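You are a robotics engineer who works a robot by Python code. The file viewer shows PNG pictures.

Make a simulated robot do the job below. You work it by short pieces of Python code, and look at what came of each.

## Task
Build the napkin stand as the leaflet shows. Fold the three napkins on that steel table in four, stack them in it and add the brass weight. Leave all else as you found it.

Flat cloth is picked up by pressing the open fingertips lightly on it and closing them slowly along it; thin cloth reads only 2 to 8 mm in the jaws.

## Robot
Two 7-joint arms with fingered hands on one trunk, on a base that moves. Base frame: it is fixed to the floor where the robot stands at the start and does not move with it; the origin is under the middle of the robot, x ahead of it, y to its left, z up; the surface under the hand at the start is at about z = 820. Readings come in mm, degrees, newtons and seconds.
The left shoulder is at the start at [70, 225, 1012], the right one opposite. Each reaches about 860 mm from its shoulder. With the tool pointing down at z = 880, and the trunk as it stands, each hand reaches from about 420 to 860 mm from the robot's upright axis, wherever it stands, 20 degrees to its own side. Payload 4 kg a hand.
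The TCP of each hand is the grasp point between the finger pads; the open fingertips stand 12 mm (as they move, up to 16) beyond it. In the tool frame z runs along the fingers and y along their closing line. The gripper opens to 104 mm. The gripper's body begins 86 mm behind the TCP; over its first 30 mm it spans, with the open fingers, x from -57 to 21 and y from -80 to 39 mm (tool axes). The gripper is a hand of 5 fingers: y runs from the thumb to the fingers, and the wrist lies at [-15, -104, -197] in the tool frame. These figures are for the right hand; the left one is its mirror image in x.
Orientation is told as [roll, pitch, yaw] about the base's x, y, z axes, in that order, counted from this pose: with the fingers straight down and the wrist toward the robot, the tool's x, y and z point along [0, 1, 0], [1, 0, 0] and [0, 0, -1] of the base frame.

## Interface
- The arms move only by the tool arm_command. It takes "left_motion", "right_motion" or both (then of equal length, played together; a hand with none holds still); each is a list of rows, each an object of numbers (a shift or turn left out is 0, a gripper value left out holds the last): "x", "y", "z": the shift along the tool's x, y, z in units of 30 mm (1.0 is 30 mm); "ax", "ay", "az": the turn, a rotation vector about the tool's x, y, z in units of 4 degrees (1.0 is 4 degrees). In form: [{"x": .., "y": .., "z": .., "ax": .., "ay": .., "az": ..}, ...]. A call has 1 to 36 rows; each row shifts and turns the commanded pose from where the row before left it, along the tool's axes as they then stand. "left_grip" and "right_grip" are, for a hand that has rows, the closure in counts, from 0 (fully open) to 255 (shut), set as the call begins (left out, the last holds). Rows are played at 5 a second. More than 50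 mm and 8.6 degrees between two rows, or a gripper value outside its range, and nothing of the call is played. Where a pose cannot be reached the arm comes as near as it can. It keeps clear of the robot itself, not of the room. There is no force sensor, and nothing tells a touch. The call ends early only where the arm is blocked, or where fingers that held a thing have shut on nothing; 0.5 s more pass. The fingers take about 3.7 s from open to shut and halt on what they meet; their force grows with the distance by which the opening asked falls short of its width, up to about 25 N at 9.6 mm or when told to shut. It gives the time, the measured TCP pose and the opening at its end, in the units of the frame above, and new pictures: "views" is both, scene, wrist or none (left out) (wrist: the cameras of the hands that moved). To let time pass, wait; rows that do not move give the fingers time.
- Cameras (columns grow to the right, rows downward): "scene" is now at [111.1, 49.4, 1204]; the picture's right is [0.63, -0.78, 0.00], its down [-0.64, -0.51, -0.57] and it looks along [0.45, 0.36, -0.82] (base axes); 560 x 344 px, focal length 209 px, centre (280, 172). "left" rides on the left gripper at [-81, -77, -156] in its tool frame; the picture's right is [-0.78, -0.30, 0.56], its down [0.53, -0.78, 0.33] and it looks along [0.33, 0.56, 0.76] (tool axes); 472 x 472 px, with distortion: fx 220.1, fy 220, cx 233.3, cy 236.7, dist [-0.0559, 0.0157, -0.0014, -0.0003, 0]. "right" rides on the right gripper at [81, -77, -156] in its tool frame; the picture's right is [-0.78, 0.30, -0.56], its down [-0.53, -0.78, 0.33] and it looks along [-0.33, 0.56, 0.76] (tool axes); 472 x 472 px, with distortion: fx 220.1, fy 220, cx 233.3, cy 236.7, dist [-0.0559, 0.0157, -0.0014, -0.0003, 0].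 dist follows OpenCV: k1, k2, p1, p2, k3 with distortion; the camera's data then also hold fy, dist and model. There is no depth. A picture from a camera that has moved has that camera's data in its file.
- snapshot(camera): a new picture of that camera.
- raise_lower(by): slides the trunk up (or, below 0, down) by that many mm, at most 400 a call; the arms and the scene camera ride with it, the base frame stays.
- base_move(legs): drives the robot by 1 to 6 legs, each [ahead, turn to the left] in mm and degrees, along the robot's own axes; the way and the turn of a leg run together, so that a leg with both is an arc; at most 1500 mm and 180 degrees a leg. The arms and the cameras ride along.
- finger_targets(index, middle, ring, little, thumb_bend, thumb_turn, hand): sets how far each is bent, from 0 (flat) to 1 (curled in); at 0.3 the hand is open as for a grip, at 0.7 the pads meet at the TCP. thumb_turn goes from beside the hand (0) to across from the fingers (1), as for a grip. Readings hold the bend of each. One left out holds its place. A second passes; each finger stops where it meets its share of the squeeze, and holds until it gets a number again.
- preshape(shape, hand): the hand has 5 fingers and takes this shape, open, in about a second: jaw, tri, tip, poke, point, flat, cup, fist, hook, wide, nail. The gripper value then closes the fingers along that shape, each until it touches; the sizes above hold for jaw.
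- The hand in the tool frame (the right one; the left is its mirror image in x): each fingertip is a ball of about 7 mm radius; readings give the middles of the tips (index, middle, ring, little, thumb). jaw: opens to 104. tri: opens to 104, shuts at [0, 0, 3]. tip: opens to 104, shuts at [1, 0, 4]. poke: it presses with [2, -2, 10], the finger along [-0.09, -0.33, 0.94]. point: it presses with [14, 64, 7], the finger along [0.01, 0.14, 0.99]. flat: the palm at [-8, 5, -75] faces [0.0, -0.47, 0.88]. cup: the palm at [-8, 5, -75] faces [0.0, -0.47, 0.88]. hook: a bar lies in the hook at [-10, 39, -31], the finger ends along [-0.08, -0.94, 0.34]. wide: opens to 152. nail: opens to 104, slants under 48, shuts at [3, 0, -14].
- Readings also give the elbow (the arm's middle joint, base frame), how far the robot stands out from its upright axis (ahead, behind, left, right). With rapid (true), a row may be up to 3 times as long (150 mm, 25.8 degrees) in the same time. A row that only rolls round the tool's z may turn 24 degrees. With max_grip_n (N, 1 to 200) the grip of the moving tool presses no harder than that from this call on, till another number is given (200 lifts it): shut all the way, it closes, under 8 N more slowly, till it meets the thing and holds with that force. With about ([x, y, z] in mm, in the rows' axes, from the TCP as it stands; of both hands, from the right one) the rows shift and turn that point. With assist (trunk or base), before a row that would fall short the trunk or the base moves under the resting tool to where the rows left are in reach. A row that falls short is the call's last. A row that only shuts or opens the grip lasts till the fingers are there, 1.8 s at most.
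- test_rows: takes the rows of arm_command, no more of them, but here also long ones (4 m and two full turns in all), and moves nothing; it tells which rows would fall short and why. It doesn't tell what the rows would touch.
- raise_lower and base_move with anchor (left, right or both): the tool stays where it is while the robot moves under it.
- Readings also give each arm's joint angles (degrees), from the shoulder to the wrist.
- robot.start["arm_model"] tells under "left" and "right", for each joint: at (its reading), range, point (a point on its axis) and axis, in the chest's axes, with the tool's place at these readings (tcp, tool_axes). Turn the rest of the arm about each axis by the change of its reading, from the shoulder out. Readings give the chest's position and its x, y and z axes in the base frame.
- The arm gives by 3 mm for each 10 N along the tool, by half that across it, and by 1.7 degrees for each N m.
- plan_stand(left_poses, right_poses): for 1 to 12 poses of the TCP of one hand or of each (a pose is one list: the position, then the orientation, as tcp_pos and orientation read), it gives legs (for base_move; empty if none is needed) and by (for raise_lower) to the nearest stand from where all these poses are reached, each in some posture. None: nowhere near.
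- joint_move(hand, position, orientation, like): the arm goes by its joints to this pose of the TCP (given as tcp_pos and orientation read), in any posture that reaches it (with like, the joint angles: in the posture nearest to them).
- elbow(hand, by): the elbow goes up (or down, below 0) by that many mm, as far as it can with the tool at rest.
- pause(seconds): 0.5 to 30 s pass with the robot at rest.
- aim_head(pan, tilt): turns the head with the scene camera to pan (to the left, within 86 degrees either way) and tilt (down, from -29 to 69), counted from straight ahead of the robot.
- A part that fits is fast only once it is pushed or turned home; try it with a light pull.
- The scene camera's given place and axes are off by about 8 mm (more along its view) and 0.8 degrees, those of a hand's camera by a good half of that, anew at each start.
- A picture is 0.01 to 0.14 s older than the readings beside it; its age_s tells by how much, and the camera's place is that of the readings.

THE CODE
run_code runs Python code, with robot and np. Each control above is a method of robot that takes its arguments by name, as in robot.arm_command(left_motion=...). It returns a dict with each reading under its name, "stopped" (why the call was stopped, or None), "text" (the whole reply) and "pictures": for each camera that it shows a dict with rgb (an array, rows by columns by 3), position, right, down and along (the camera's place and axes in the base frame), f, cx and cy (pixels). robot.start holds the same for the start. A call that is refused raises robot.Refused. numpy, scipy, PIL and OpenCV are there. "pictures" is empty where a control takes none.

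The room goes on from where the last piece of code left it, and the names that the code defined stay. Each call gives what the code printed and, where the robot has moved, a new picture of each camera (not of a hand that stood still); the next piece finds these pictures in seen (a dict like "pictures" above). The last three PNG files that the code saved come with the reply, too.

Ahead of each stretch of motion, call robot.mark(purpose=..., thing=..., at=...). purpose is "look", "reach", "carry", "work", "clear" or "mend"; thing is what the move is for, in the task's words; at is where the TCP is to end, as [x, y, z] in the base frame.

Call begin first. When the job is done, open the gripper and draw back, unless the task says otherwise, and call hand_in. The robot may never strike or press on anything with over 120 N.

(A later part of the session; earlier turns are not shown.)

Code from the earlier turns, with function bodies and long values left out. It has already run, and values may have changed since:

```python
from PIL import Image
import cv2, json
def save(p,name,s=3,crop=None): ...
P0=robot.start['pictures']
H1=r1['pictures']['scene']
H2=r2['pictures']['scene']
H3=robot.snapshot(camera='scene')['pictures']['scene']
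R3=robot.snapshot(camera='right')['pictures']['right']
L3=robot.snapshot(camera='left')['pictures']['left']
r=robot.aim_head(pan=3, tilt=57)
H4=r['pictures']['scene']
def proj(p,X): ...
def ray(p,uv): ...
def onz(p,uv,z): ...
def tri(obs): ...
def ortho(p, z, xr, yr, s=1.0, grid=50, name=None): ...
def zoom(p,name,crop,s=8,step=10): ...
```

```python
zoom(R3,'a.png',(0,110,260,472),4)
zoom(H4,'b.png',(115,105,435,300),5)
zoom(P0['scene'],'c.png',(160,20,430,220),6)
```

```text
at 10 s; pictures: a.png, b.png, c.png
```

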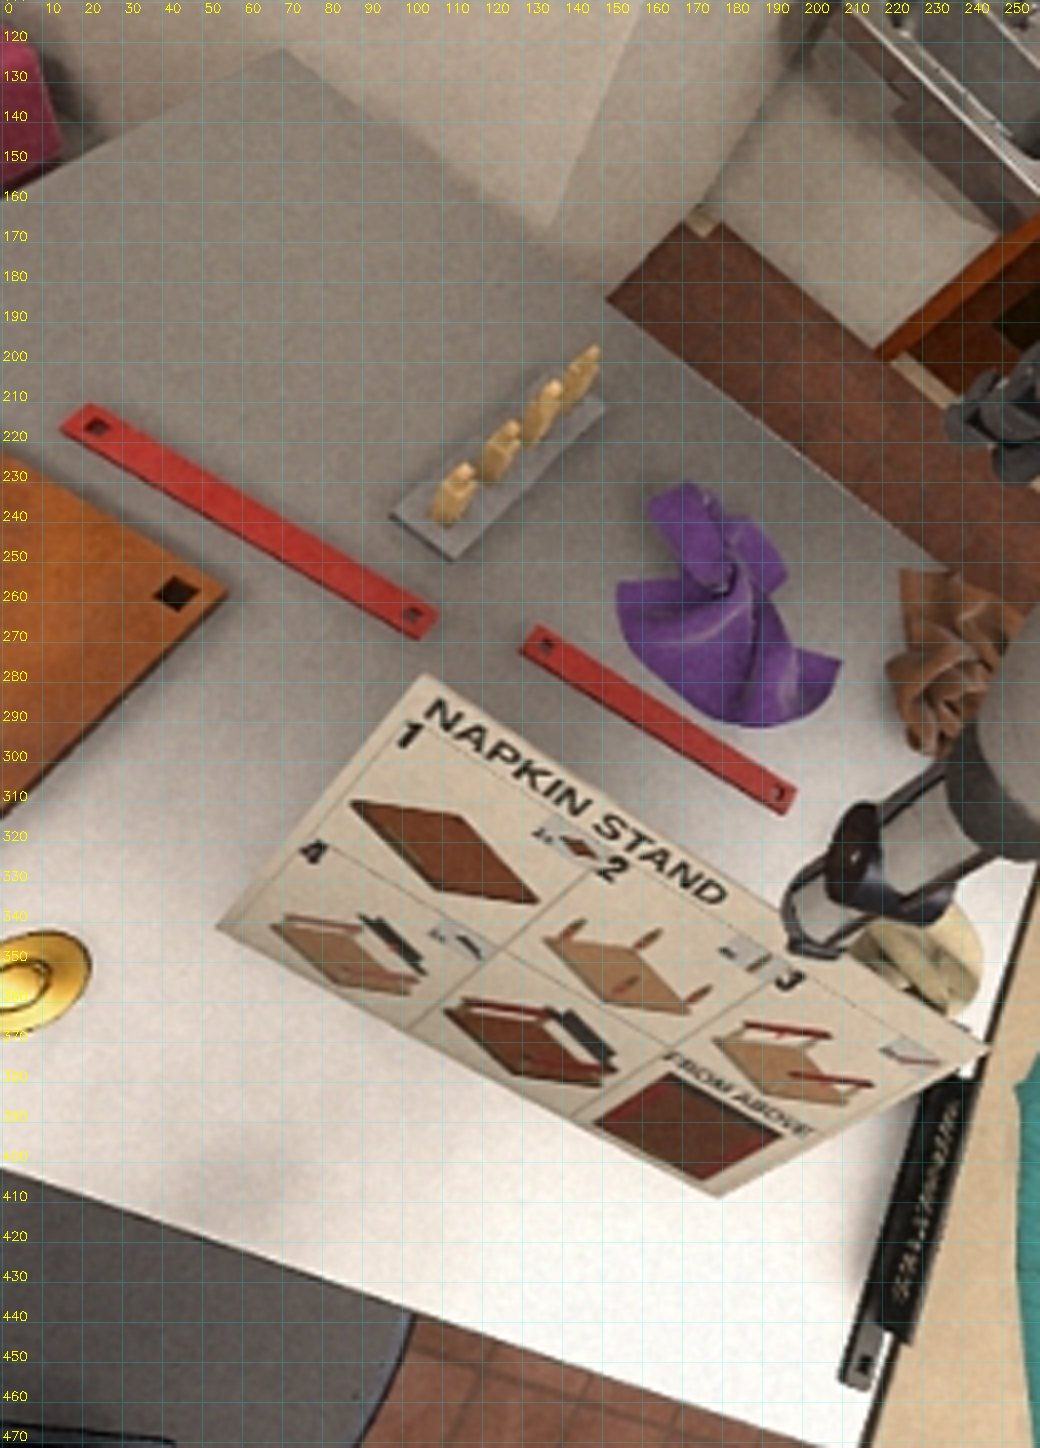

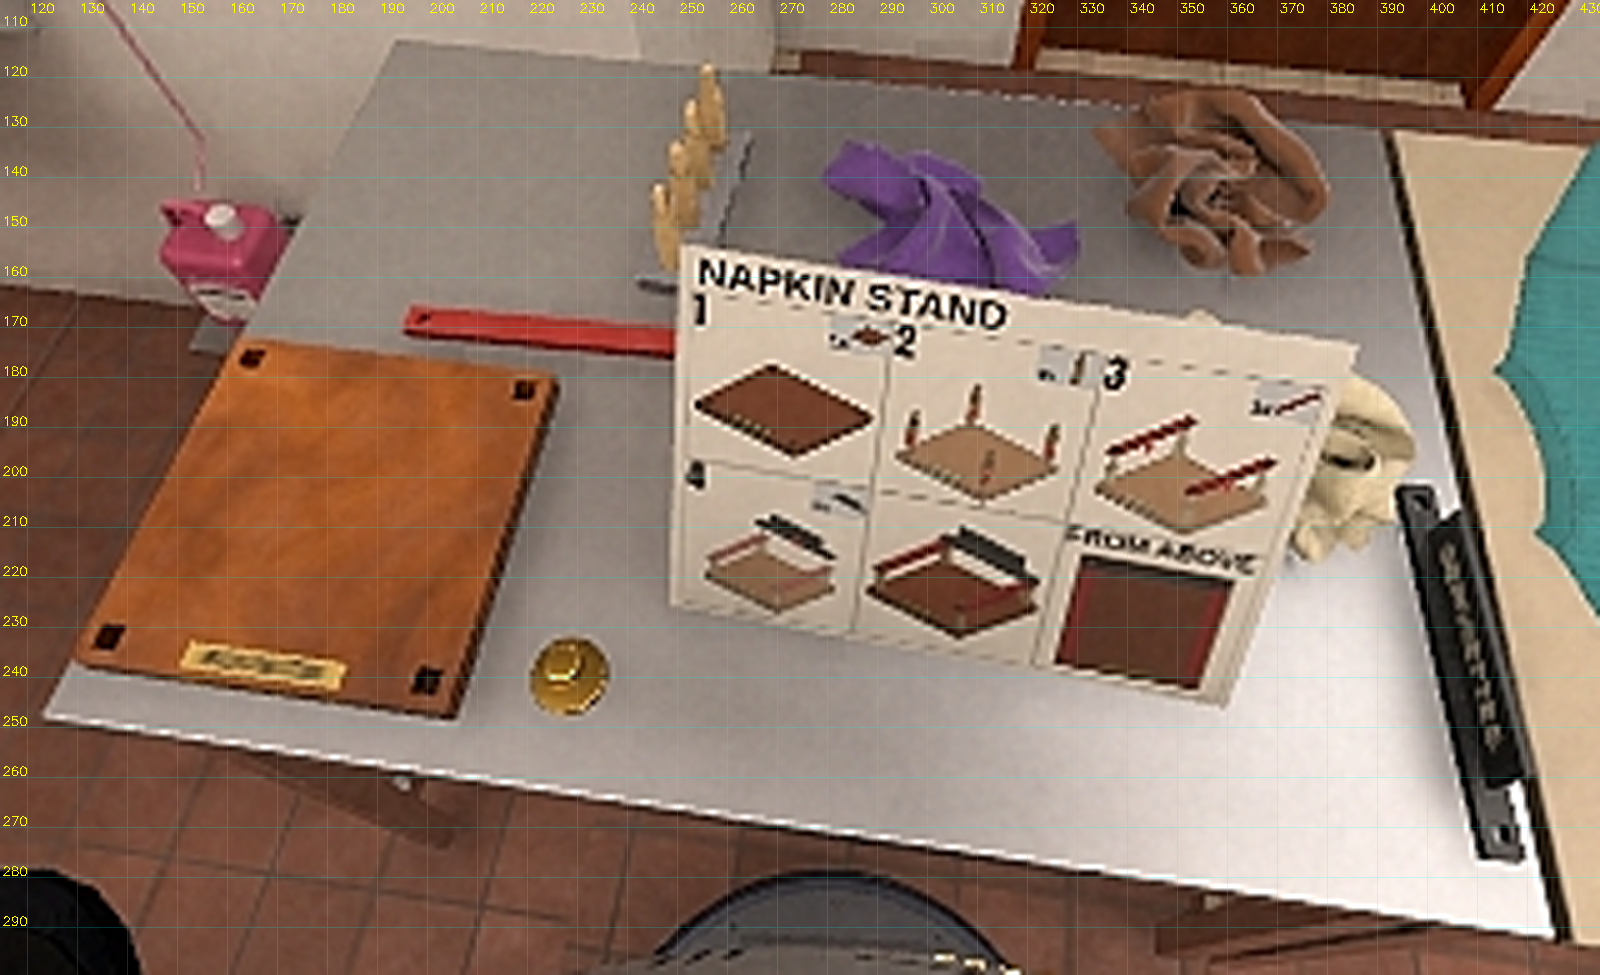

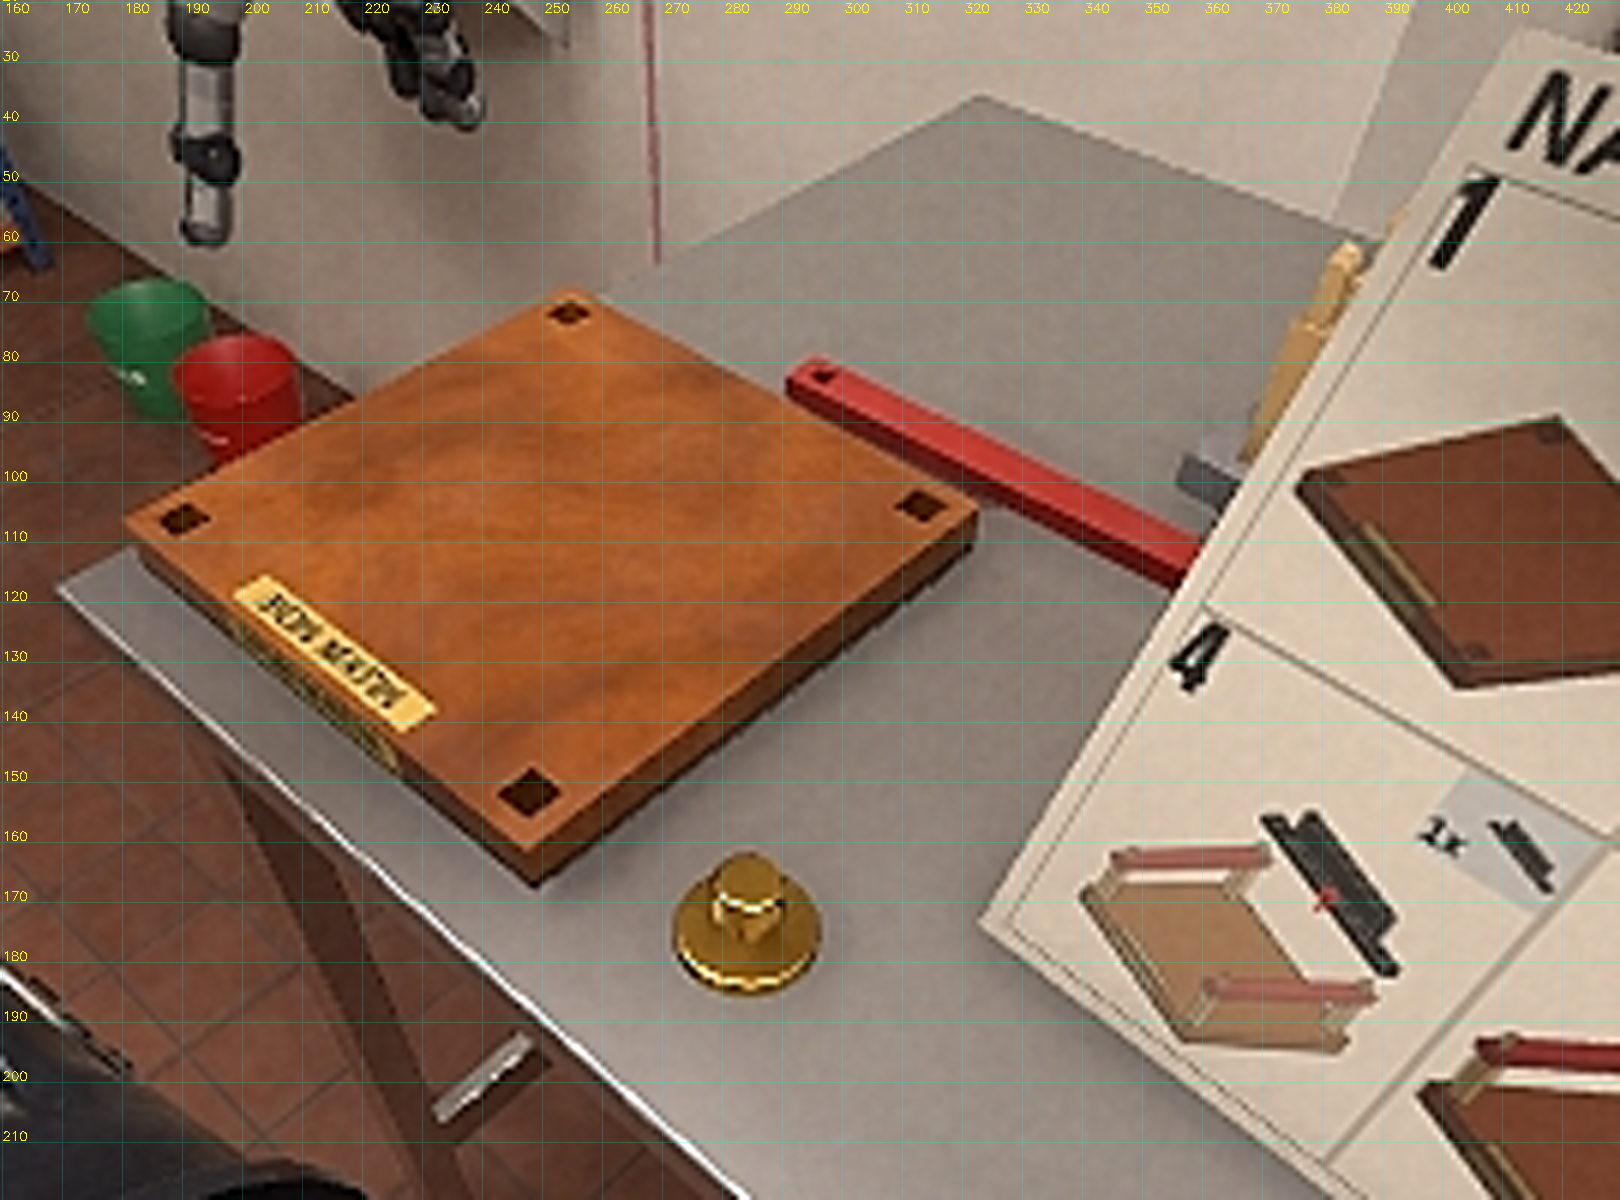

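```python
from scipy.optimize import least_squares
from scipy.spatial.transform import Rotation as Rot
np.set_printoptions(precision=2,suppress=True,linewidth=160)
V={'S0':(P0['scene'],'scene'),'R0':(P0['right'],'right'),'L0':(P0['left'],'left'),'H1':(H1,'scene'),'H2':(H2,'scene'),'H3':(H3,'scene'),'R3':(R3,'right'),'L3':(L3,'left'),'H4':(H4,'scene')}
OBS=[]
def add(view,x0,y0,s,d,w=1.0):
    for k,(u,v) in d.items():
        OBS.append((view,k,np.array([x0+(u+0.5)/s-0.5,y0+(v+0.5)/s-0.5]),w))
add('L0',250,0,7,{'r1R':(1046,593),'r1L':(148,1217),'hBR':(681,1084),'cBR':(720,978),'hoFL':(654,637),'hoFR':(896,476),'hoBL':(380,325),'hoFLb':(664,698),'t1':(668,60),'r2L':(1422,189),'lfBL':(1382,588),'r1a':(1080,519),'r1b':(1160,568),'r1c':(86,1225),'r1d':(128,1281)})
add('L0',0,0,3,{'hFL':(788,1117),'cFL':(768,1174),'TFL':(779,1254),'TBL':(567,391),'labFL':(922,1119),'labFR':(1238,1032),'labBL':(908,1072),'labBR':(1205,981)})
add('R0',0,85,7,{'r1R':(896,871),'hBR':(102,687),'cBR':(293,697),'hoFL':(838,563),'hoFR':(1024,722),'hoBR':(1396,400),'hoFLb':(820,597),'t1':(1108,325),'t2':(1236,241),'t3':(1345,173),'t4':(1442,116),'r1a':(983,879),'lTL':(1230,599)})
add('R0',0,0,3,{'lBL':(93,1068)})
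add('L3',240,110,5,{'r1R':(771,442),'r1L':(401,641),'hBR':(633,636),'hBL':(268,809),'hFL':(428,1196),'hFR':(901,1046),'cBR':(651,595),'cBL':(231,796),'cFL':(412,1242),'cFR':(974,1073),'TFL':(416,1315),'TBL':(55,402),'r2L':(904,309),'lfBL':(892,466),'lTL':(1034,241),'lBL':(1127,760),'t1':(640,286),'t4':(521,118),'labFL':(545,1190),'labFR':(787,1118),'labBL':(533,1156),'labBR':(767,1081),'wtop':(1092,927)})
add('R3',0,110,4,{'r1L':(97,427),'r1R':(412,613),'hBR':(175,593),'cBR':(228,594),'TBL':(284,48),'r2L':(545,644),'r2R':(777,793),'lTL':(424,673),'lBL':(215,927),'lBR':(718,1198),'lTR':(992,1050),'t1':(466,468),'t2':(513,425),'t3':(555,384),'t4':(594,349),'hoBR':(606,409),'hoFR':(452,557),'hoFL':(391,514),'r1a':(439,614),'r1b':(419,640),'r1c':(90,403),'r1d':(60,427),'sF':(862,1363)})
add('H4',115,105,5,{'hBL':(252,357),'hBR':(524,390),'hFL':(109,636),'hFR':(427,681),'TBL':(396,40),'TFL':(42,717),'TFR':(1556,939),'TBR':(1382,130),'lTL':(681,243),'lTR':(1359,344),'lBL':(669,604),'lBR':(1226,709),'r1L':(425,317),'t1':(659,187),'t2':(677,143),'t3':(692,103),'t4':(708,67),'wtop':(562,661),'sF':(1504,836),'sB':(1419,499)},0.8)
add('S0',160,20,6,{'hBL':(568,313),'hBR':(921,505),'hFL':(184,519),'hFR':(528,792),'cBL':(577,286),'cBR':(980,508),'cFL':(122,517),'cFR':(530,853),'cFRb':(535,889),'TBL':(979,94),'TFL':(57,590),'r1L':(823,375),'lBL':(977,928),'lTL':(1522,24),'t1':(1350,245),'wtop':(749,880),'labFL':(232,596),'labBL':(265,574),'labBR':(438,711),'labFR':(408,733)})
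add('H1',0,0,3,{'hBL':(195,574),'hBR':(473,573),'hFR':(285,872),'cFR':(303,913),'cFRb':(321,926),'cBR':(506,559),'r1L':(388,535),'TBL':(417,376),'lTL':(589,314),'lTR':(1274,324),'lBL':(605,755),'lBR':(1214,782),'wtop':(461,824),'sB':(1305,579)},0.8)
add('H2',0,0,3,{'lTR':(675,320),'lBR':(821,702)},0.8)
add('H3',0,0,3,{'lTR':(736,685),'lBR':(830,904),'lTL':(249,989),'TBR':(696,569),'sF':(962,835),'sB':(829,719),'t4':(218,828),'t3':(217,867),'t2':(219,905),'t1':(220,950)},0.8)
CAL={c:np.zeros(6) for c in ('scene','left','right')}
def cor(p,cam,cal=None):
    c=(CAL if cal is None else cal)[cam]
    B=np.stack([p['right'],p['down'],p['along']],1)
    U,_,Vt=np.linalg.svd(B); B=U@Vt
    q=dict(p); q['position']=p['position']+B@c[3:]
    B2=B@Rot.from_rotvec(np.radians(c[:3])).as_matrix()
    q['right'],q['down'],q['along']=B2[:,0],B2[:,1],B2[:,2]
    q['cx']=p['cx']-0.5; q['cy']=p['cy']-0.5
    return q
PT={}
def BA(extra=None,verbose=True):
    global CAL,PT
    names=sorted({k for _,k,_,_ in OBS if sum(1 for o in OBS if o[1]==k)>1})
    X0=[tri([(cor(*V[v]),uv) for v,kk,uv,w in OBS if kk==k])[0] for k in names]
    idx={k:i for i,k in enumerate(names)}
    ob=[o for o in OBS if o[1] in idx]
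    views=sorted({o[0] for o in ob})
    byv={v:([idx[o[1]] for o in ob if o[0]==v],np.array([o[2] for o in ob if o[0]==v]),np.array([o[3] for o in ob if o[0]==v]),[o[1] for o in ob if o[0]==v]) for v in views}
    nv=len(views)
    def unpack(x):
        return {'scene':x[0:6],'left':x[6:12],'right':x[12:18]}, x[18:18+6*nv].reshape(nv,6), x[18+6*nv:].reshape(-1,3)
    def vp(v,cal,dv):
        p,c=V[v]; return cor(p,c,{c:cal[c]+dv})
    def f(x):
        cal,dv,X=unpack(x); out=[]
        for j,v in enumerate(views):
            ii,uv,w,_=byv[v]
            out.append(((proj(vp(v,cal,dv[j]),X[ii])-uv)*w[:,None]/0.4).ravel())
        out.append(cal['scene']/np.array([.5,.5,.5,4,4,7]))
        out.append(cal['left']/np.array([.3,.3,.3,2.5,2.5,4])); out.append(cal['right']/np.array([.3,.3,.3,2.5,2.5,4]))
        out.append((dv/np.array([.08,.08,.08,.5,.5,.5])).ravel())
        if extra: out.append(np.array(extra({k:X[i] for k,i in idx.items()},cal)))
        return np.concatenate(out)
    x0=np.concatenate([CAL['scene'],CAL['left'],CAL['right'],np.zeros(6*nv),np.ravel(X0)])
    s=least_squares(f,x0,loss='soft_l1',f_scale=2.0)
    cal,dv,X=unpack(s.x); CAL={k:v.copy() for k,v in cal.items()}; PT={k:X[i] for k,i in idx.items()}
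    cov=np.linalg.inv(s.jac.T@s.jac); sd=np.sqrt(np.diag(cov))
    if verbose:
        for i,c in enumerate(CAL): print(c,CAL[c],'sd',sd[6*i:6*i+6])
        for j,v in enumerate(views):
            ii,uv,w,nm=byv[v]; e=proj(vp(v,cal,dv[j]),X[ii])-uv
            print(v,'rms',np.sqrt((e**2).mean()).round(2),dv[j],[(n,ee.round(1)) for n,ee in zip(nm,e) if np.linalg.norm(ee)>0.9])
        for k in names: print(k,PT[k],sd[18+6*nv+3*idx[k]:][:3])
def ex(P,cal):
    o=[]
    top=['hBL','hBR','hFL','hFR','cBL','cBR','cFL','cFR','labFL','labFR','labBL','labBR']
    z=np.mean([P[k][2] for k in top]); o+=[(P[k][2]-z)/0.3 for k in top]
    tt=['TBL','TBR','TFL','cFRb','hoFLb']
    z=np.mean([P[k][2] for k in tt]); o+=[(P[k][2]-z)/0.7 for k in tt]
    rr=['r1L','r1R','r2L','r1a','r1b','r1c','r1d']
    z=np.mean([P[k][2] for k in rr]); o+=[(P[k][2]-z)/0.3 for k in rr]
    ts=['t1','t2','t3','t4']
    z=np.mean([P[k][2] for k in ts]); o+=[(P[k][2]-z)/0.3 for k in ts]
    return o
BA(ex)
```

```text
scene [  0.25  -0.25   0.11  -0.72  -1.95 -15.36] sd [0.09 0.13 0.13 1.24 1.74 1.69]
left [-0.38  0.53  0.29 -0.36 -0.7  -1.66] sd [0.15 0.13 0.14 1.79 1.63 1.86]
right [-0.07  0.48 -0.18 -2.07  7.44  0.02] sd [0.13 0.13 0.14 1.49 1.56 2.04]
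H1 rms 0.35 [-0.01  0.    0.04 -0.2   0.07 -0.  ] [('cFR', array([-0.7, -0.8]))]
H2 rms 0.53 [ 0.04 -0.   -0.02 -0.04 -0.14  0.1 ] [('lBR', array([ 0.2, -0.9]))]
H3 rms 0.33 [-0.02 -0.05 -0.02 -0.01  0.07 -0.1 ] [('sF', array([0.9, 0.2]))]
H4 rms 0.23 [-0.02  0.    0.01  0.05  0.07  0.  ] []
L0 rms 0.2 [-0.04 -0.01  0.02 -0.08  0.1   0.13] []
L3 rms 0.31 [ 0.02  0.04 -0.    0.06 -0.12 -0.16] [('t1', array([-0.4, -1.1]))]
R0 rms 0.2 [-0.04 -0.02  0.   -0.18  0.28 -0.04] []
R3 rms 0.36 [ 0.03  0.05 -0.01  0.1  -0.1   0.04] [('cBR', array([-0.3, -1.4]))]
S0 rms 0.27 [ 0.01  0.04 -0.01  0.19 -0.1  -0.05] []
TBL [1008.05  534.32  816.69] [2.99 3.03 2.63]
TBR [ 917.6  -531.63  816.89] [3.95 3.77 2.67]
TFL [273.87 593.89 816.66] [2.07 2.   2.61]
cBL [592.91 546.19 845.64] [2.41 2.36 2.33]
cBR [568.56 262.88 845.56] [1.52 1.79 2.32]
cFL [308.28 569.26 845.71] [1.98 1.88 2.33]
cFR [285.7  284.97 845.48] [1.42 1.51 2.34]
cFRb [287.32 289.3  816.94] [1.51 1.82 2.67]
hBL [570.9  529.39 845.69] [2.16 2.18 2.33]
hBR [550.86 285.1  845.77] [1.52 1.76 2.32]
hFL [326.84 549.18 845.65] [1.92 1.82 2.33]
hFR [307.12 305.32 845.69] [1.43 1.49 2.33]
hoBR [861.76 121.54 841.18] [3.98 2.53 4.41]
hoFL [678.58 210.03 837.26] [1.85 2.04 2.6 ]
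hoFLb [679.98 211.33 817.36] [1.83 2.06 2.58]
hoFR [669.8  151.48 838.02] [1.78 2.04 2.62]
lBL [379.74 140.94 821.72] [1.21 1.44 2.6 ]
lBR [ 323.47 -276.88  819.78] [1.49 2.05 3.7 ]
lTL [ 530.03  120.22 1083.58] [1.35 1.62 2.2 ]
lTR [ 472.82 -296.23 1084.09] [1.62 1.98 2.46]
labBL [325.61 486.59 845.68] [1.78 1.69 2.33]
labBR [315.85 366.16 845.6 ] [1.51 1.47 2.33]
labFL [307.77 489.16 845.59] [1.78 1.68 2.33]
labFR [297.9  367.01 845.63] [1.52 1.45 2.33]
lfBL [571.68 114.23 818.1 ] [2.13 2.58 3.5 ]
r1L [629.34 398.06 831.15] [1.88 2.03 2.39]
r1R [616.45 153.68 831.09] [1.47 1.88 2.39]
r1a [627.6  136.86 831.08] [1.52 1.92 2.39]
r1b [601.77 138.66 831.1 ] [1.54 1.9  2.39]
r1c [641.31 412.9  831.1 ] [2.02 2.1  2.4 ]
r1d [615.42 412.1  831.11] [2.   2.06 2.4 ]
r2L [644.51  53.37 831.12] [1.54 2.06 2.4 ]
sB [ 491.99 -453.47  832.09] [3.37 4.12 5.17]
sF [ 247.5  -448.32  826.33] [1.8  3.6  5.58]
t1 [696.12 177.11 943.54] [1.6  2.01 2.29]
t2 [746.71 170.   943.42] [1.79 2.16 2.32]
t3 [795.46 162.91 943.4 ] [1.93 2.28 2.32]
t4 [844.59 154.46 943.39] [1.91 2.38 2.32]
wtop [322.57 208.84 853.84] [1.31 1.42 2.57]
at 10 s; pictures: none, as the robot has not moved
```

```python
h4=cor(H4,'scene'); l3=cor(L3,'left'); r3=cor(R3,'right'); s0=cor(P0['scene'],'scene')
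_=ortho(h4,0,(-600,2800),(-2000,3000),0.3,grid=250,name='a.png')
_=ortho(l3,0,(-600,2800),(-2000,3000),0.3,grid=250,name='b.png')
_=ortho(s0,0,(-600,2800),(-2000,3000),0.3,grid=250,name='c.png')
print(robot.test_rows(left_motion=[{'z':5}]))
```

```text
{'stopped': None, 'text': 'every row is in reach\nleft fingertips at the last pose, as now bent (base frame): [[458.0, 455.0, 1252.0], [459.0, 472.0, 1251.0], [460.0, 489.0, 1256.0], [458.0, 504.0, 1275.0], [341.0, 461.0, 1253.0]]', 'every row is in reach': '', 'left fingertips at the last pose, as now bent (base frame)': [[458.0, 455.0, 1252.0], [459.0, 472.0, 1251.0], [460.0, 489.0, 1256.0], [458.0, 504.0, 1275.0], [341.0, 461.0, 1253.0]], 'pictures': {}}
at 10 s; pictures: scene, a.png, b.png, c.png
```

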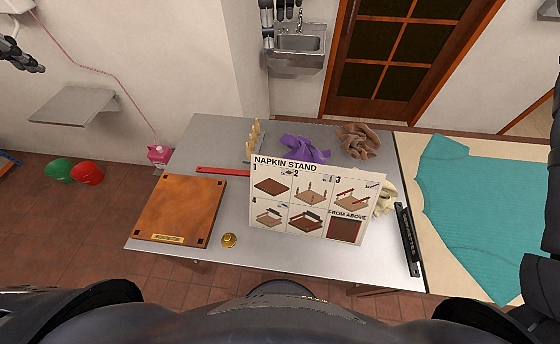

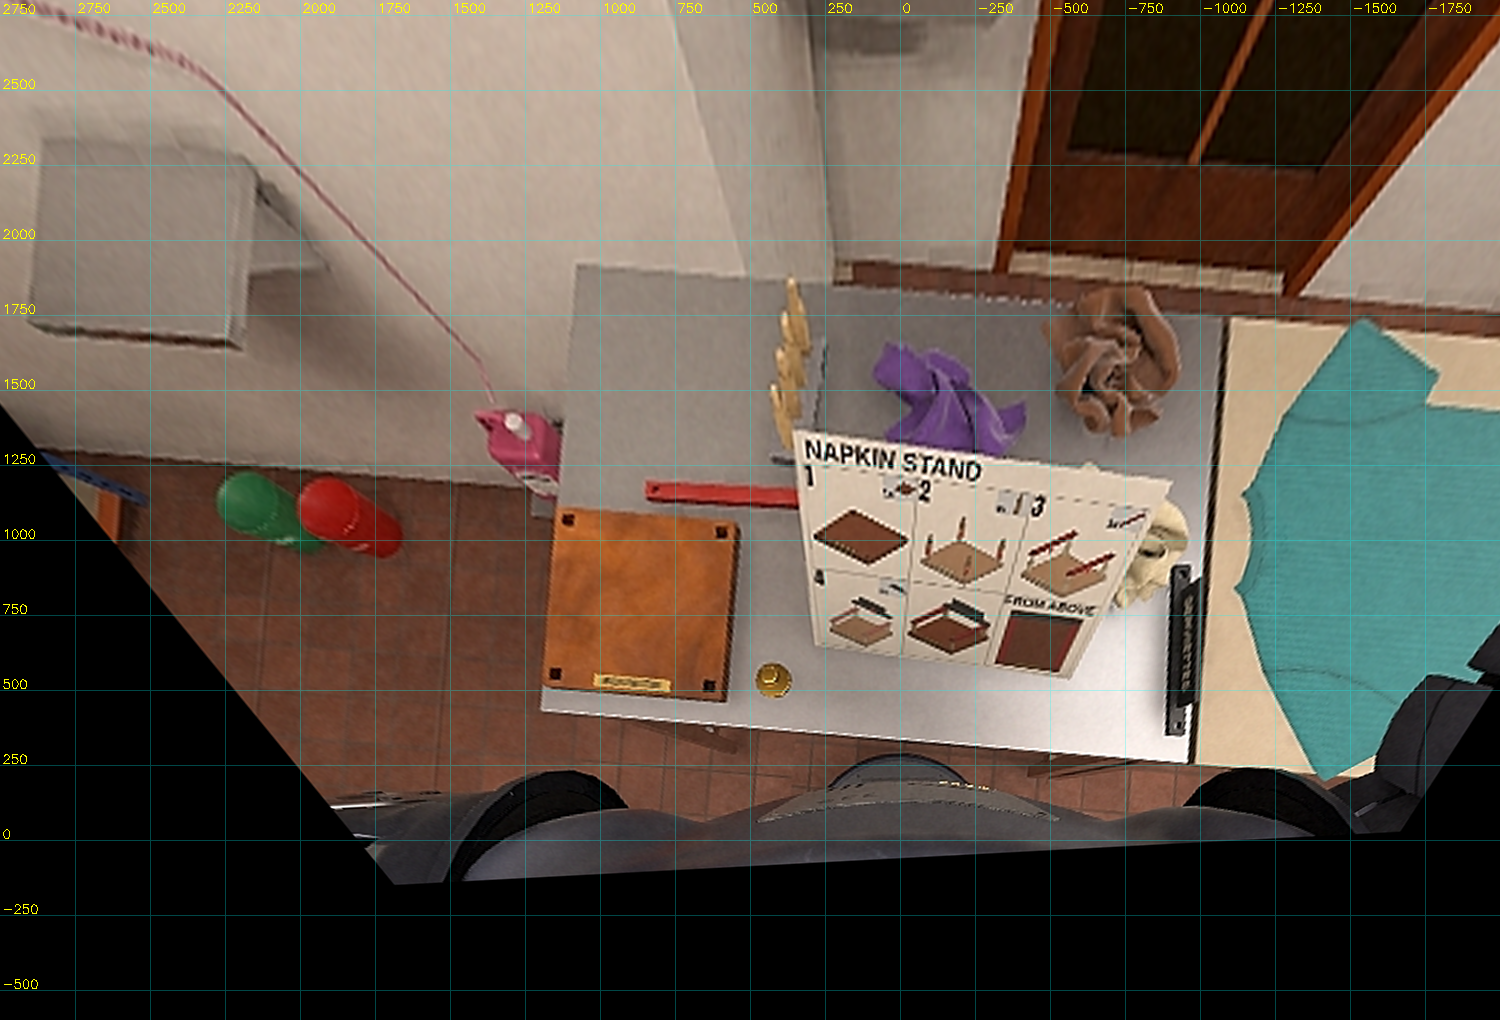

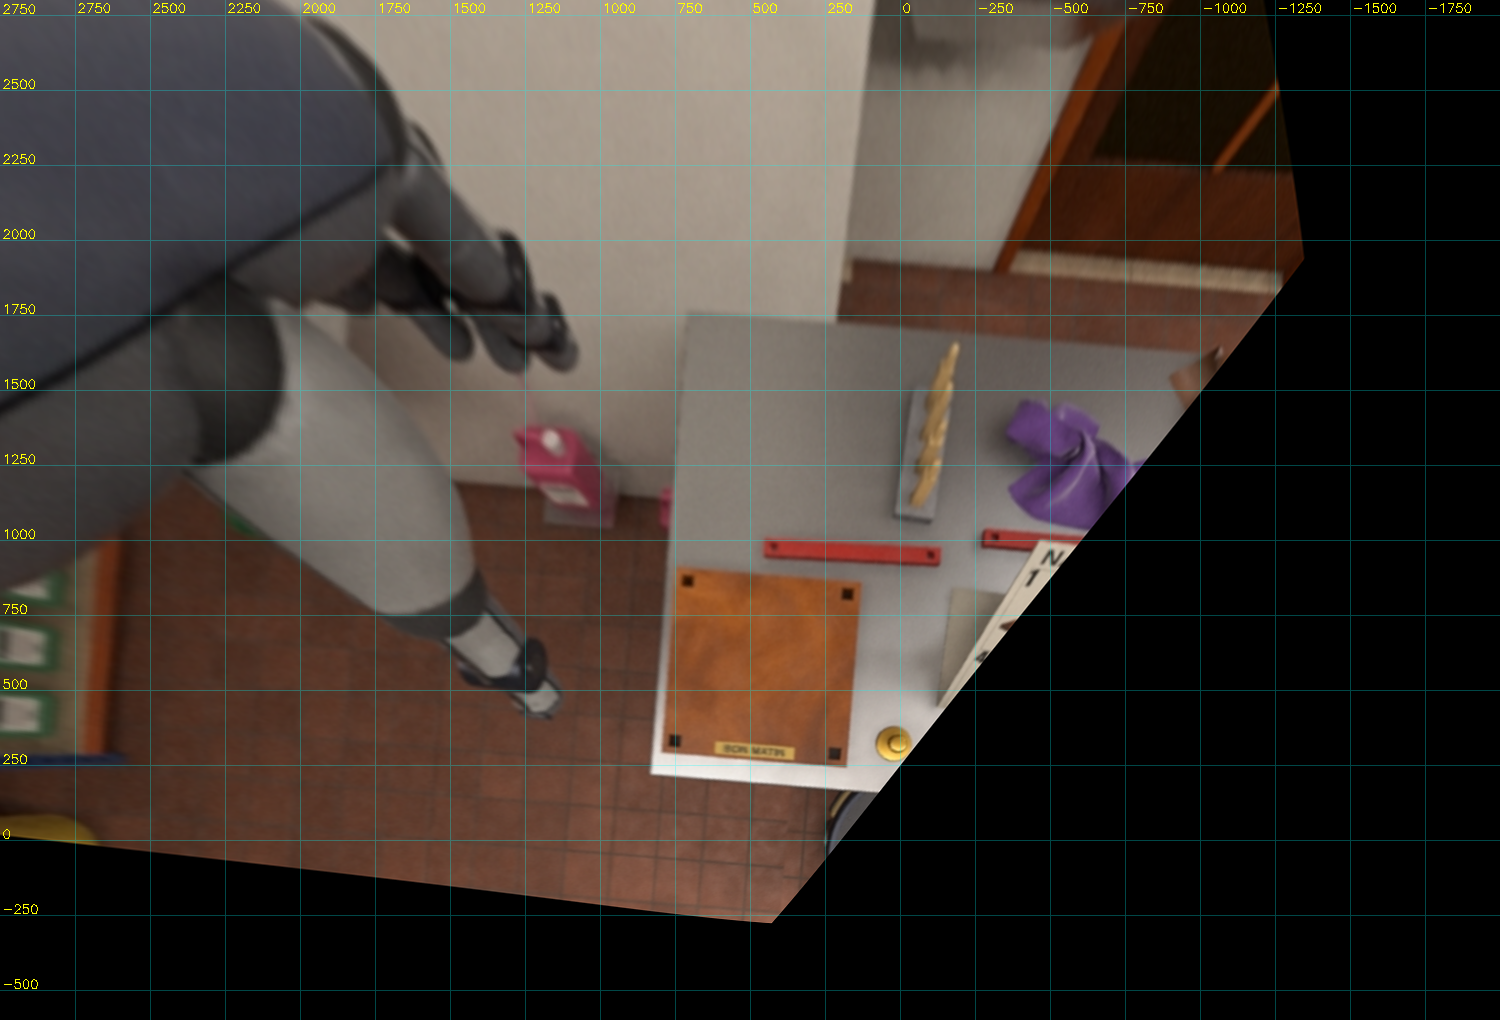

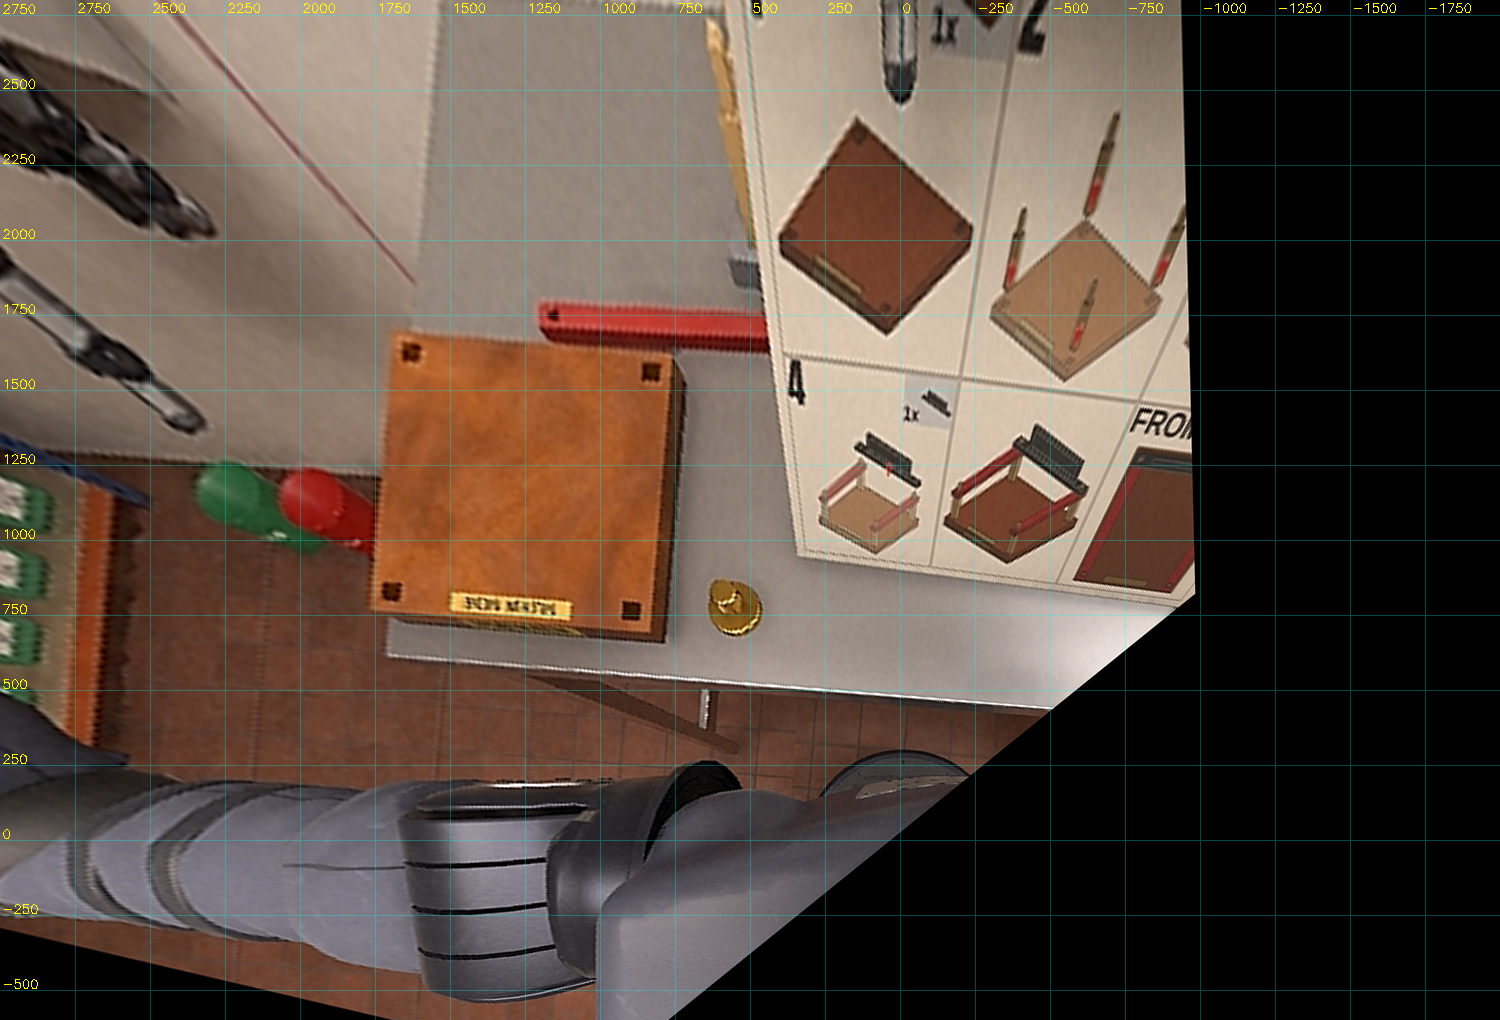

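```python
AM=robot.start['arm_model']
R0m=np.array([[0,1,0],[1,0,0],[0,0,-1.]]).T
def Rm(o): return Rot.from_euler('xyz',o,degrees=True).as_matrix()@R0m
def Ori(R): return Rot.from_matrix(R@R0m.T).as_euler('xyz',degrees=True)
def Rz(a): return Rot.from_euler('z',a,degrees=True).as_matrix()
def rod(ax,a):
    K=np.array([[0,-ax[2],ax[1]],[ax[2],0,-ax[0]],[-ax[1],ax[0],0]]); return np.eye(3)+np.sin(a)*K+(1-np.cos(a))*K@K
_AM={h:dict(at=np.array(AM[h]['at']),pt=np.array(AM[h]['point']),ax=np.array(AM[h]['axis'])/np.linalg.norm(AM[h]['axis'],axis=1)[:,None],tcp=np.array(AM[h]['tcp']),R=np.array(AM[h]['tool_axes']).T,rg=np.array(AM[h]['range'])) for h in AM}
def fk(h,q):
    m=_AM[h]; R=np.eye(3); t=np.zeros(3); pts=[]; axs=[]
    for i in range(7):
        pts.append(R@m['pt'][i]+t); axs.append(R@m['ax'][i])
        Ri=rod(m['ax'][i],np.radians(q[i]-m['at'][i])); t=t+R@(m['pt'][i]-Ri@m['pt'][i]); R=R@Ri
    return R@m['tcp']+t,R@m['R'],np.array(pts),np.array(axs)
def ik(h,p,R,q0,it=80,marg=4):
    m=_AM[h]; q=np.array(q0,float); lo=m['rg'][:,0]+marg; hi=m['rg'][:,1]-marg
    for k in range(it):
        pp,RR,pts,axs=fk(h,q)
        e=np.concatenate([p-pp,200*Rot.from_matrix(R@RR.T).as_rotvec()])
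        if np.linalg.norm(e)<0.3: break
        J=np.vstack([np.cross(axs,pp-pts).T,200*axs.T])
        dq=J.T@np.linalg.solve(J@J.T+400*np.eye(6),e)
        lim=((q<=lo+1e-6)&(dq<0))|((q>=hi-1e-6)&(dq>0))
        if lim.any():
            J[:,lim]=0; dq=J.T@np.linalg.solve(J@J.T+400*np.eye(6),e)
        dq=np.degrees(dq); dq*=min(1,15/max(1e-9,np.abs(dq).max()))
        q=np.clip(q+dq,lo,hi)
    return q,np.linalg.norm(e),pts
def tochest(st,p,R):
    Rb=Rz(st[2]); return Rb.T@(np.array(p,float)-np.array([st[0],st[1],st[3]])),Rb.T@R
def wik(h,st,p,o,q0):
    R=Rm(o) if np.ndim(o)==1 else o
    q,e,pts=ik(h,*tochest(st,p,R),q0)
    return q,e,pts@Rz(st[2]).T+np.array([st[0],st[1],st[3]])
TA=-4.6; TO=np.array([274.,594.])
eu=np.array([np.cos(np.radians(TA)),np.sin(np.radians(TA))]); ev=np.array([eu[1],-eu[0]])
def UV(u,v): return TO+u*eu+v*ev
def toUV(p): d=np.array(p)[...,:2]-TO; return np.stack([d@eu,d@ev],-1)
for k in ['hFL','hFR','hBL','hBR','t1','t4','r1L','r1R','r2L','lBL','lBR','lTL','lTR','lfBL','hoFL','hoBR','sF','sB','wtop','TBL','TBR']: print(k,toUV(PT[k]),PT[k][2].round())
qL=np.array(robot.start['left_joint angles']); qR=np.array(robot.start['right_joint angles'])
print(fk('left',qL)[2]); 
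for (u,v,hd,cz) in [(150,-300,-94.6,1200),(150,-300,-94.6,1300),(200,-300,-105,1250),(100,-280,-94.6,1250)]:
    st=[*UV(u,v),hd,cz]; print('stand',u,v,st)
    for nm,p,yaw in [('t4',[*PT['t4'][:2],895],-98.7),('t1',[*PT['t1'][:2],895],-98.7)]+[(k,[*PT[k][:2],900],-94.6) for k in ['hFL','hFR','hBL','hBR']]+[('r1',[623,276,828],-183),('railL',[449,539,925],-94.6),('railR',[429,295,925],-94.6)]:
        q,e,pts=wik('left',st,p,[0,0,yaw],qL); print('  ',nm,round(e),q.round(),pts[3].round())
```

```text
hFL [56.26 40.44] 846.0
hFR [ 56.17 285.09] 846.0
hBL [301.13  40.59] 846.0
hBR [300.74 285.7 ] 846.0
t1 [454.19 381.69] 944.0
t4 [604.   392.36] 943.0
r1L [369.9  166.81] 831.0
r1R [376.66 411.44] 831.0
r2L [412.67 509.18] 831.0
lBL [141.73 443.12] 822.0
lBR [119.15 864.1 ] 820.0
lTL [293.21 451.72] 1084.0
lTR [269.57 871.42] 1084.0
lfBL [335.2  454.35] 818.0
hoFL [434.07 350.28] 837.0
hoBR [623.76 423.81] 841.0
sF [  57.18 1041.09] 826.0
sB [ 301.29 1026.61] 832.0
wtop [ 79.3  380.03] 854.0
TBL [736.47   0.62] 817.0
TBR [ 731.8  1070.39] 817.0
[[ 69.8  154.8    0.1 ]
 [ 69.8  224.8    0.1 ]
 [ 71.21 323.   -12.03]
 [ 88.82 553.79 -26.3 ]
 [159.06 541.03  45.47]
 [295.85 474.02 191.22]
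 [328.9  474.16 147.35]]
stand 150 -300 [np.float64(447.5765090670948), np.float64(881.0038248875453), -94.6, 1200]
   t4 73 [-62. 142.  10.  72. 160.  -9. -23.] [ 843.  535. 1307.]
   t1 40 [-62. 143.  24.  87.  72. -13.  67.] [ 838.  533. 1310.]
   hFL 185 [-62. 143.  54. 140.  50. -46. 116.] [ 832.  532. 1317.]
   hFR 209 [-62. 143.  51. 123.  37. -40. 116.] [ 832.  532. 1317.]
   hBL 43 [  24.   34.  -47.  140.   17. -111.   59.] [830. 654. 949.]
   hBR 49 [-62. 143.  37. 111.  48. -35.  99.] [ 835.  533. 1313.]
   r1 0 [ 49.  32. -41.  62.  85. -83. -76.] [ 812.  554. 1025.]
   railL 88 [-62. 143.  51. 140.  55. -53. 112.] [ 832.  532. 1317.]
   railR 111 [-62. 143.  46. 115.  50. -37. 100.] [ 833.  532. 1316.]
stand 150 -300 [np.float64(447.5765090670948), np.float64(881.0038248875453), -94.6, 1300]
   t4 0 [ 50.  36. -32.  41.  58. -49. -18.] [ 834.  560. 1136.]
   t1 112 [-62. 143.  16.  97.  20. -19. 119.] [ 841.  534. 1408.]
   hFL 227 [-62. 143.  36. 140.  23. -36. 134.] [ 834.  532. 1414.]
   hFR 260 [-62. 143.  42. 124.  30. -35. 121.] [ 834.  532. 1414.]
   hBL 0 [ -5.  37. -41. 138.  -6. -84.  54.] [ 856.  785. 1030.]
   hBR 114 [-62. 143.  25. 110.  29. -22. 116.] [ 837.  533. 1411.]
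   r1 0 [ 46.  25. -40.  45.  82. -76. -90.] [ 773.  554. 1099.]
   railL 0 [  24.   23.  -73.  131.   -6. -105.   73.] [ 765.  652. 1018.]
   railR 166 [-62. 143.  35. 112.  39. -21. 110.] [ 834.  532. 1413.]
stand 200 -300 [np.float64(497.41545298990707), np.float64(876.9938786711023), -105, 1250]
   t4 0 [ 32.  53. -21.  69.  54. -56.   2.] [ 914.  564. 1086.]
   t1 0 [ 34.  45. -31.  85.  38. -64.  26.] [ 878.  548. 1063.]
   hFL 199 [-62. 143.  47. 140.  49. -43. 124.] [ 814.  464. 1365.]
   hFR 205 [-62. 143.  42. 113.  51. -26. 108.] [ 814.  464. 1365.]
   hBL 34 [  10.   35.  -53.  140.   -6. -108.   67.] [850. 649. 976.]
   hBR 48 [-62. 143.  27. 113.  38. -36. 117.] [ 818.  464. 1361.]
   r1 0 [ 35.  39. -32.  71.  83. -76. -72.] [ 846.  542. 1043.]
   railL 110 [-62. 143.  41. 140.  47. -50. 124.] [ 814.  464. 1364.]
   railR 106 [-62. 143.  39. 115.  46. -38. 112.] [ 815.  464. 1364.]
stand 100 -280 [np.float64(396.13358665770517), np.float64(865.0781935348633), -94.6, 1250]
   t4 0 [ 50.  43. -29.  46.  62. -55. -20.] [ 817.  560. 1105.]
   t1 52 [-62. 143.  13.  88.  35.  -7. 103.] [ 789.  518. 1358.]
   hFL 169 [-62. 143.  41. 140.  41. -38. 120.] [ 782.  516. 1364.]
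   hFR 193 [-62. 143.  41. 116.  44. -22. 107.] [ 782.  516. 1365.]
   hBL 42 [ -9.  35. -21. 140.  10. -88.  39.] [801. 789. 977.]
   hBR 46 [-62. 143.  26. 111.  34. -30. 111.] [ 786.  517. 1361.]
   r1 0 [ 43.  34. -37.  58.  85. -82. -85.] [ 774.  561. 1057.]
   railL 19 [  51.   30.  -90.  140.   17. -111.   95.] [ 744.  536. 1064.]
   railR 97 [-62. 143.  38. 116.  42. -34. 107.] [ 783.  517. 1364.]
at 10 s; pictures: none, as the robot has not moved
```

```python
poses=[[*PT['t4'][:2],895,0,0,-98.7],[*PT['t1'][:2],895,0,0,-98.7]]+[[*PT[k][:2],900,0,0,-94.6] for k in ['hFL','hFR','hBL','hBR']]
poses=[[float(x) for x in p] for p in poses]
print(robot.plan_stand(left_poses=poses)['text'])
print(robot.plan_stand(right_poses=[[370,-450,870,0,0,-91]])['text'])
print(robot.plan_stand(left_poses=[[635,-69,828,0,0,-184]])['text'])
print(robot.plan_stand(left_poses=[[635,-69,828,0,0,-4]])['text'])
zoom(H1,'a.png',(400,150,560,320),8)
zoom(R3,'b.png',(180,340,280,472),9)
zoom(H3,'c.png',(230,200,350,300),10)
```

```text
legs: [[225.0, 0.0], [0.0, -15.0]]
by: -200.0
legs: []
by: 0.0
legs: [[0.0, -18.4], [237.2, 0.0], [0.0, 18.4]]
by: -300.0
legs: [[75.0, 0.0]]
by: -200.0
at 10 s; pictures: scene, a.png, b.png, c.png
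```

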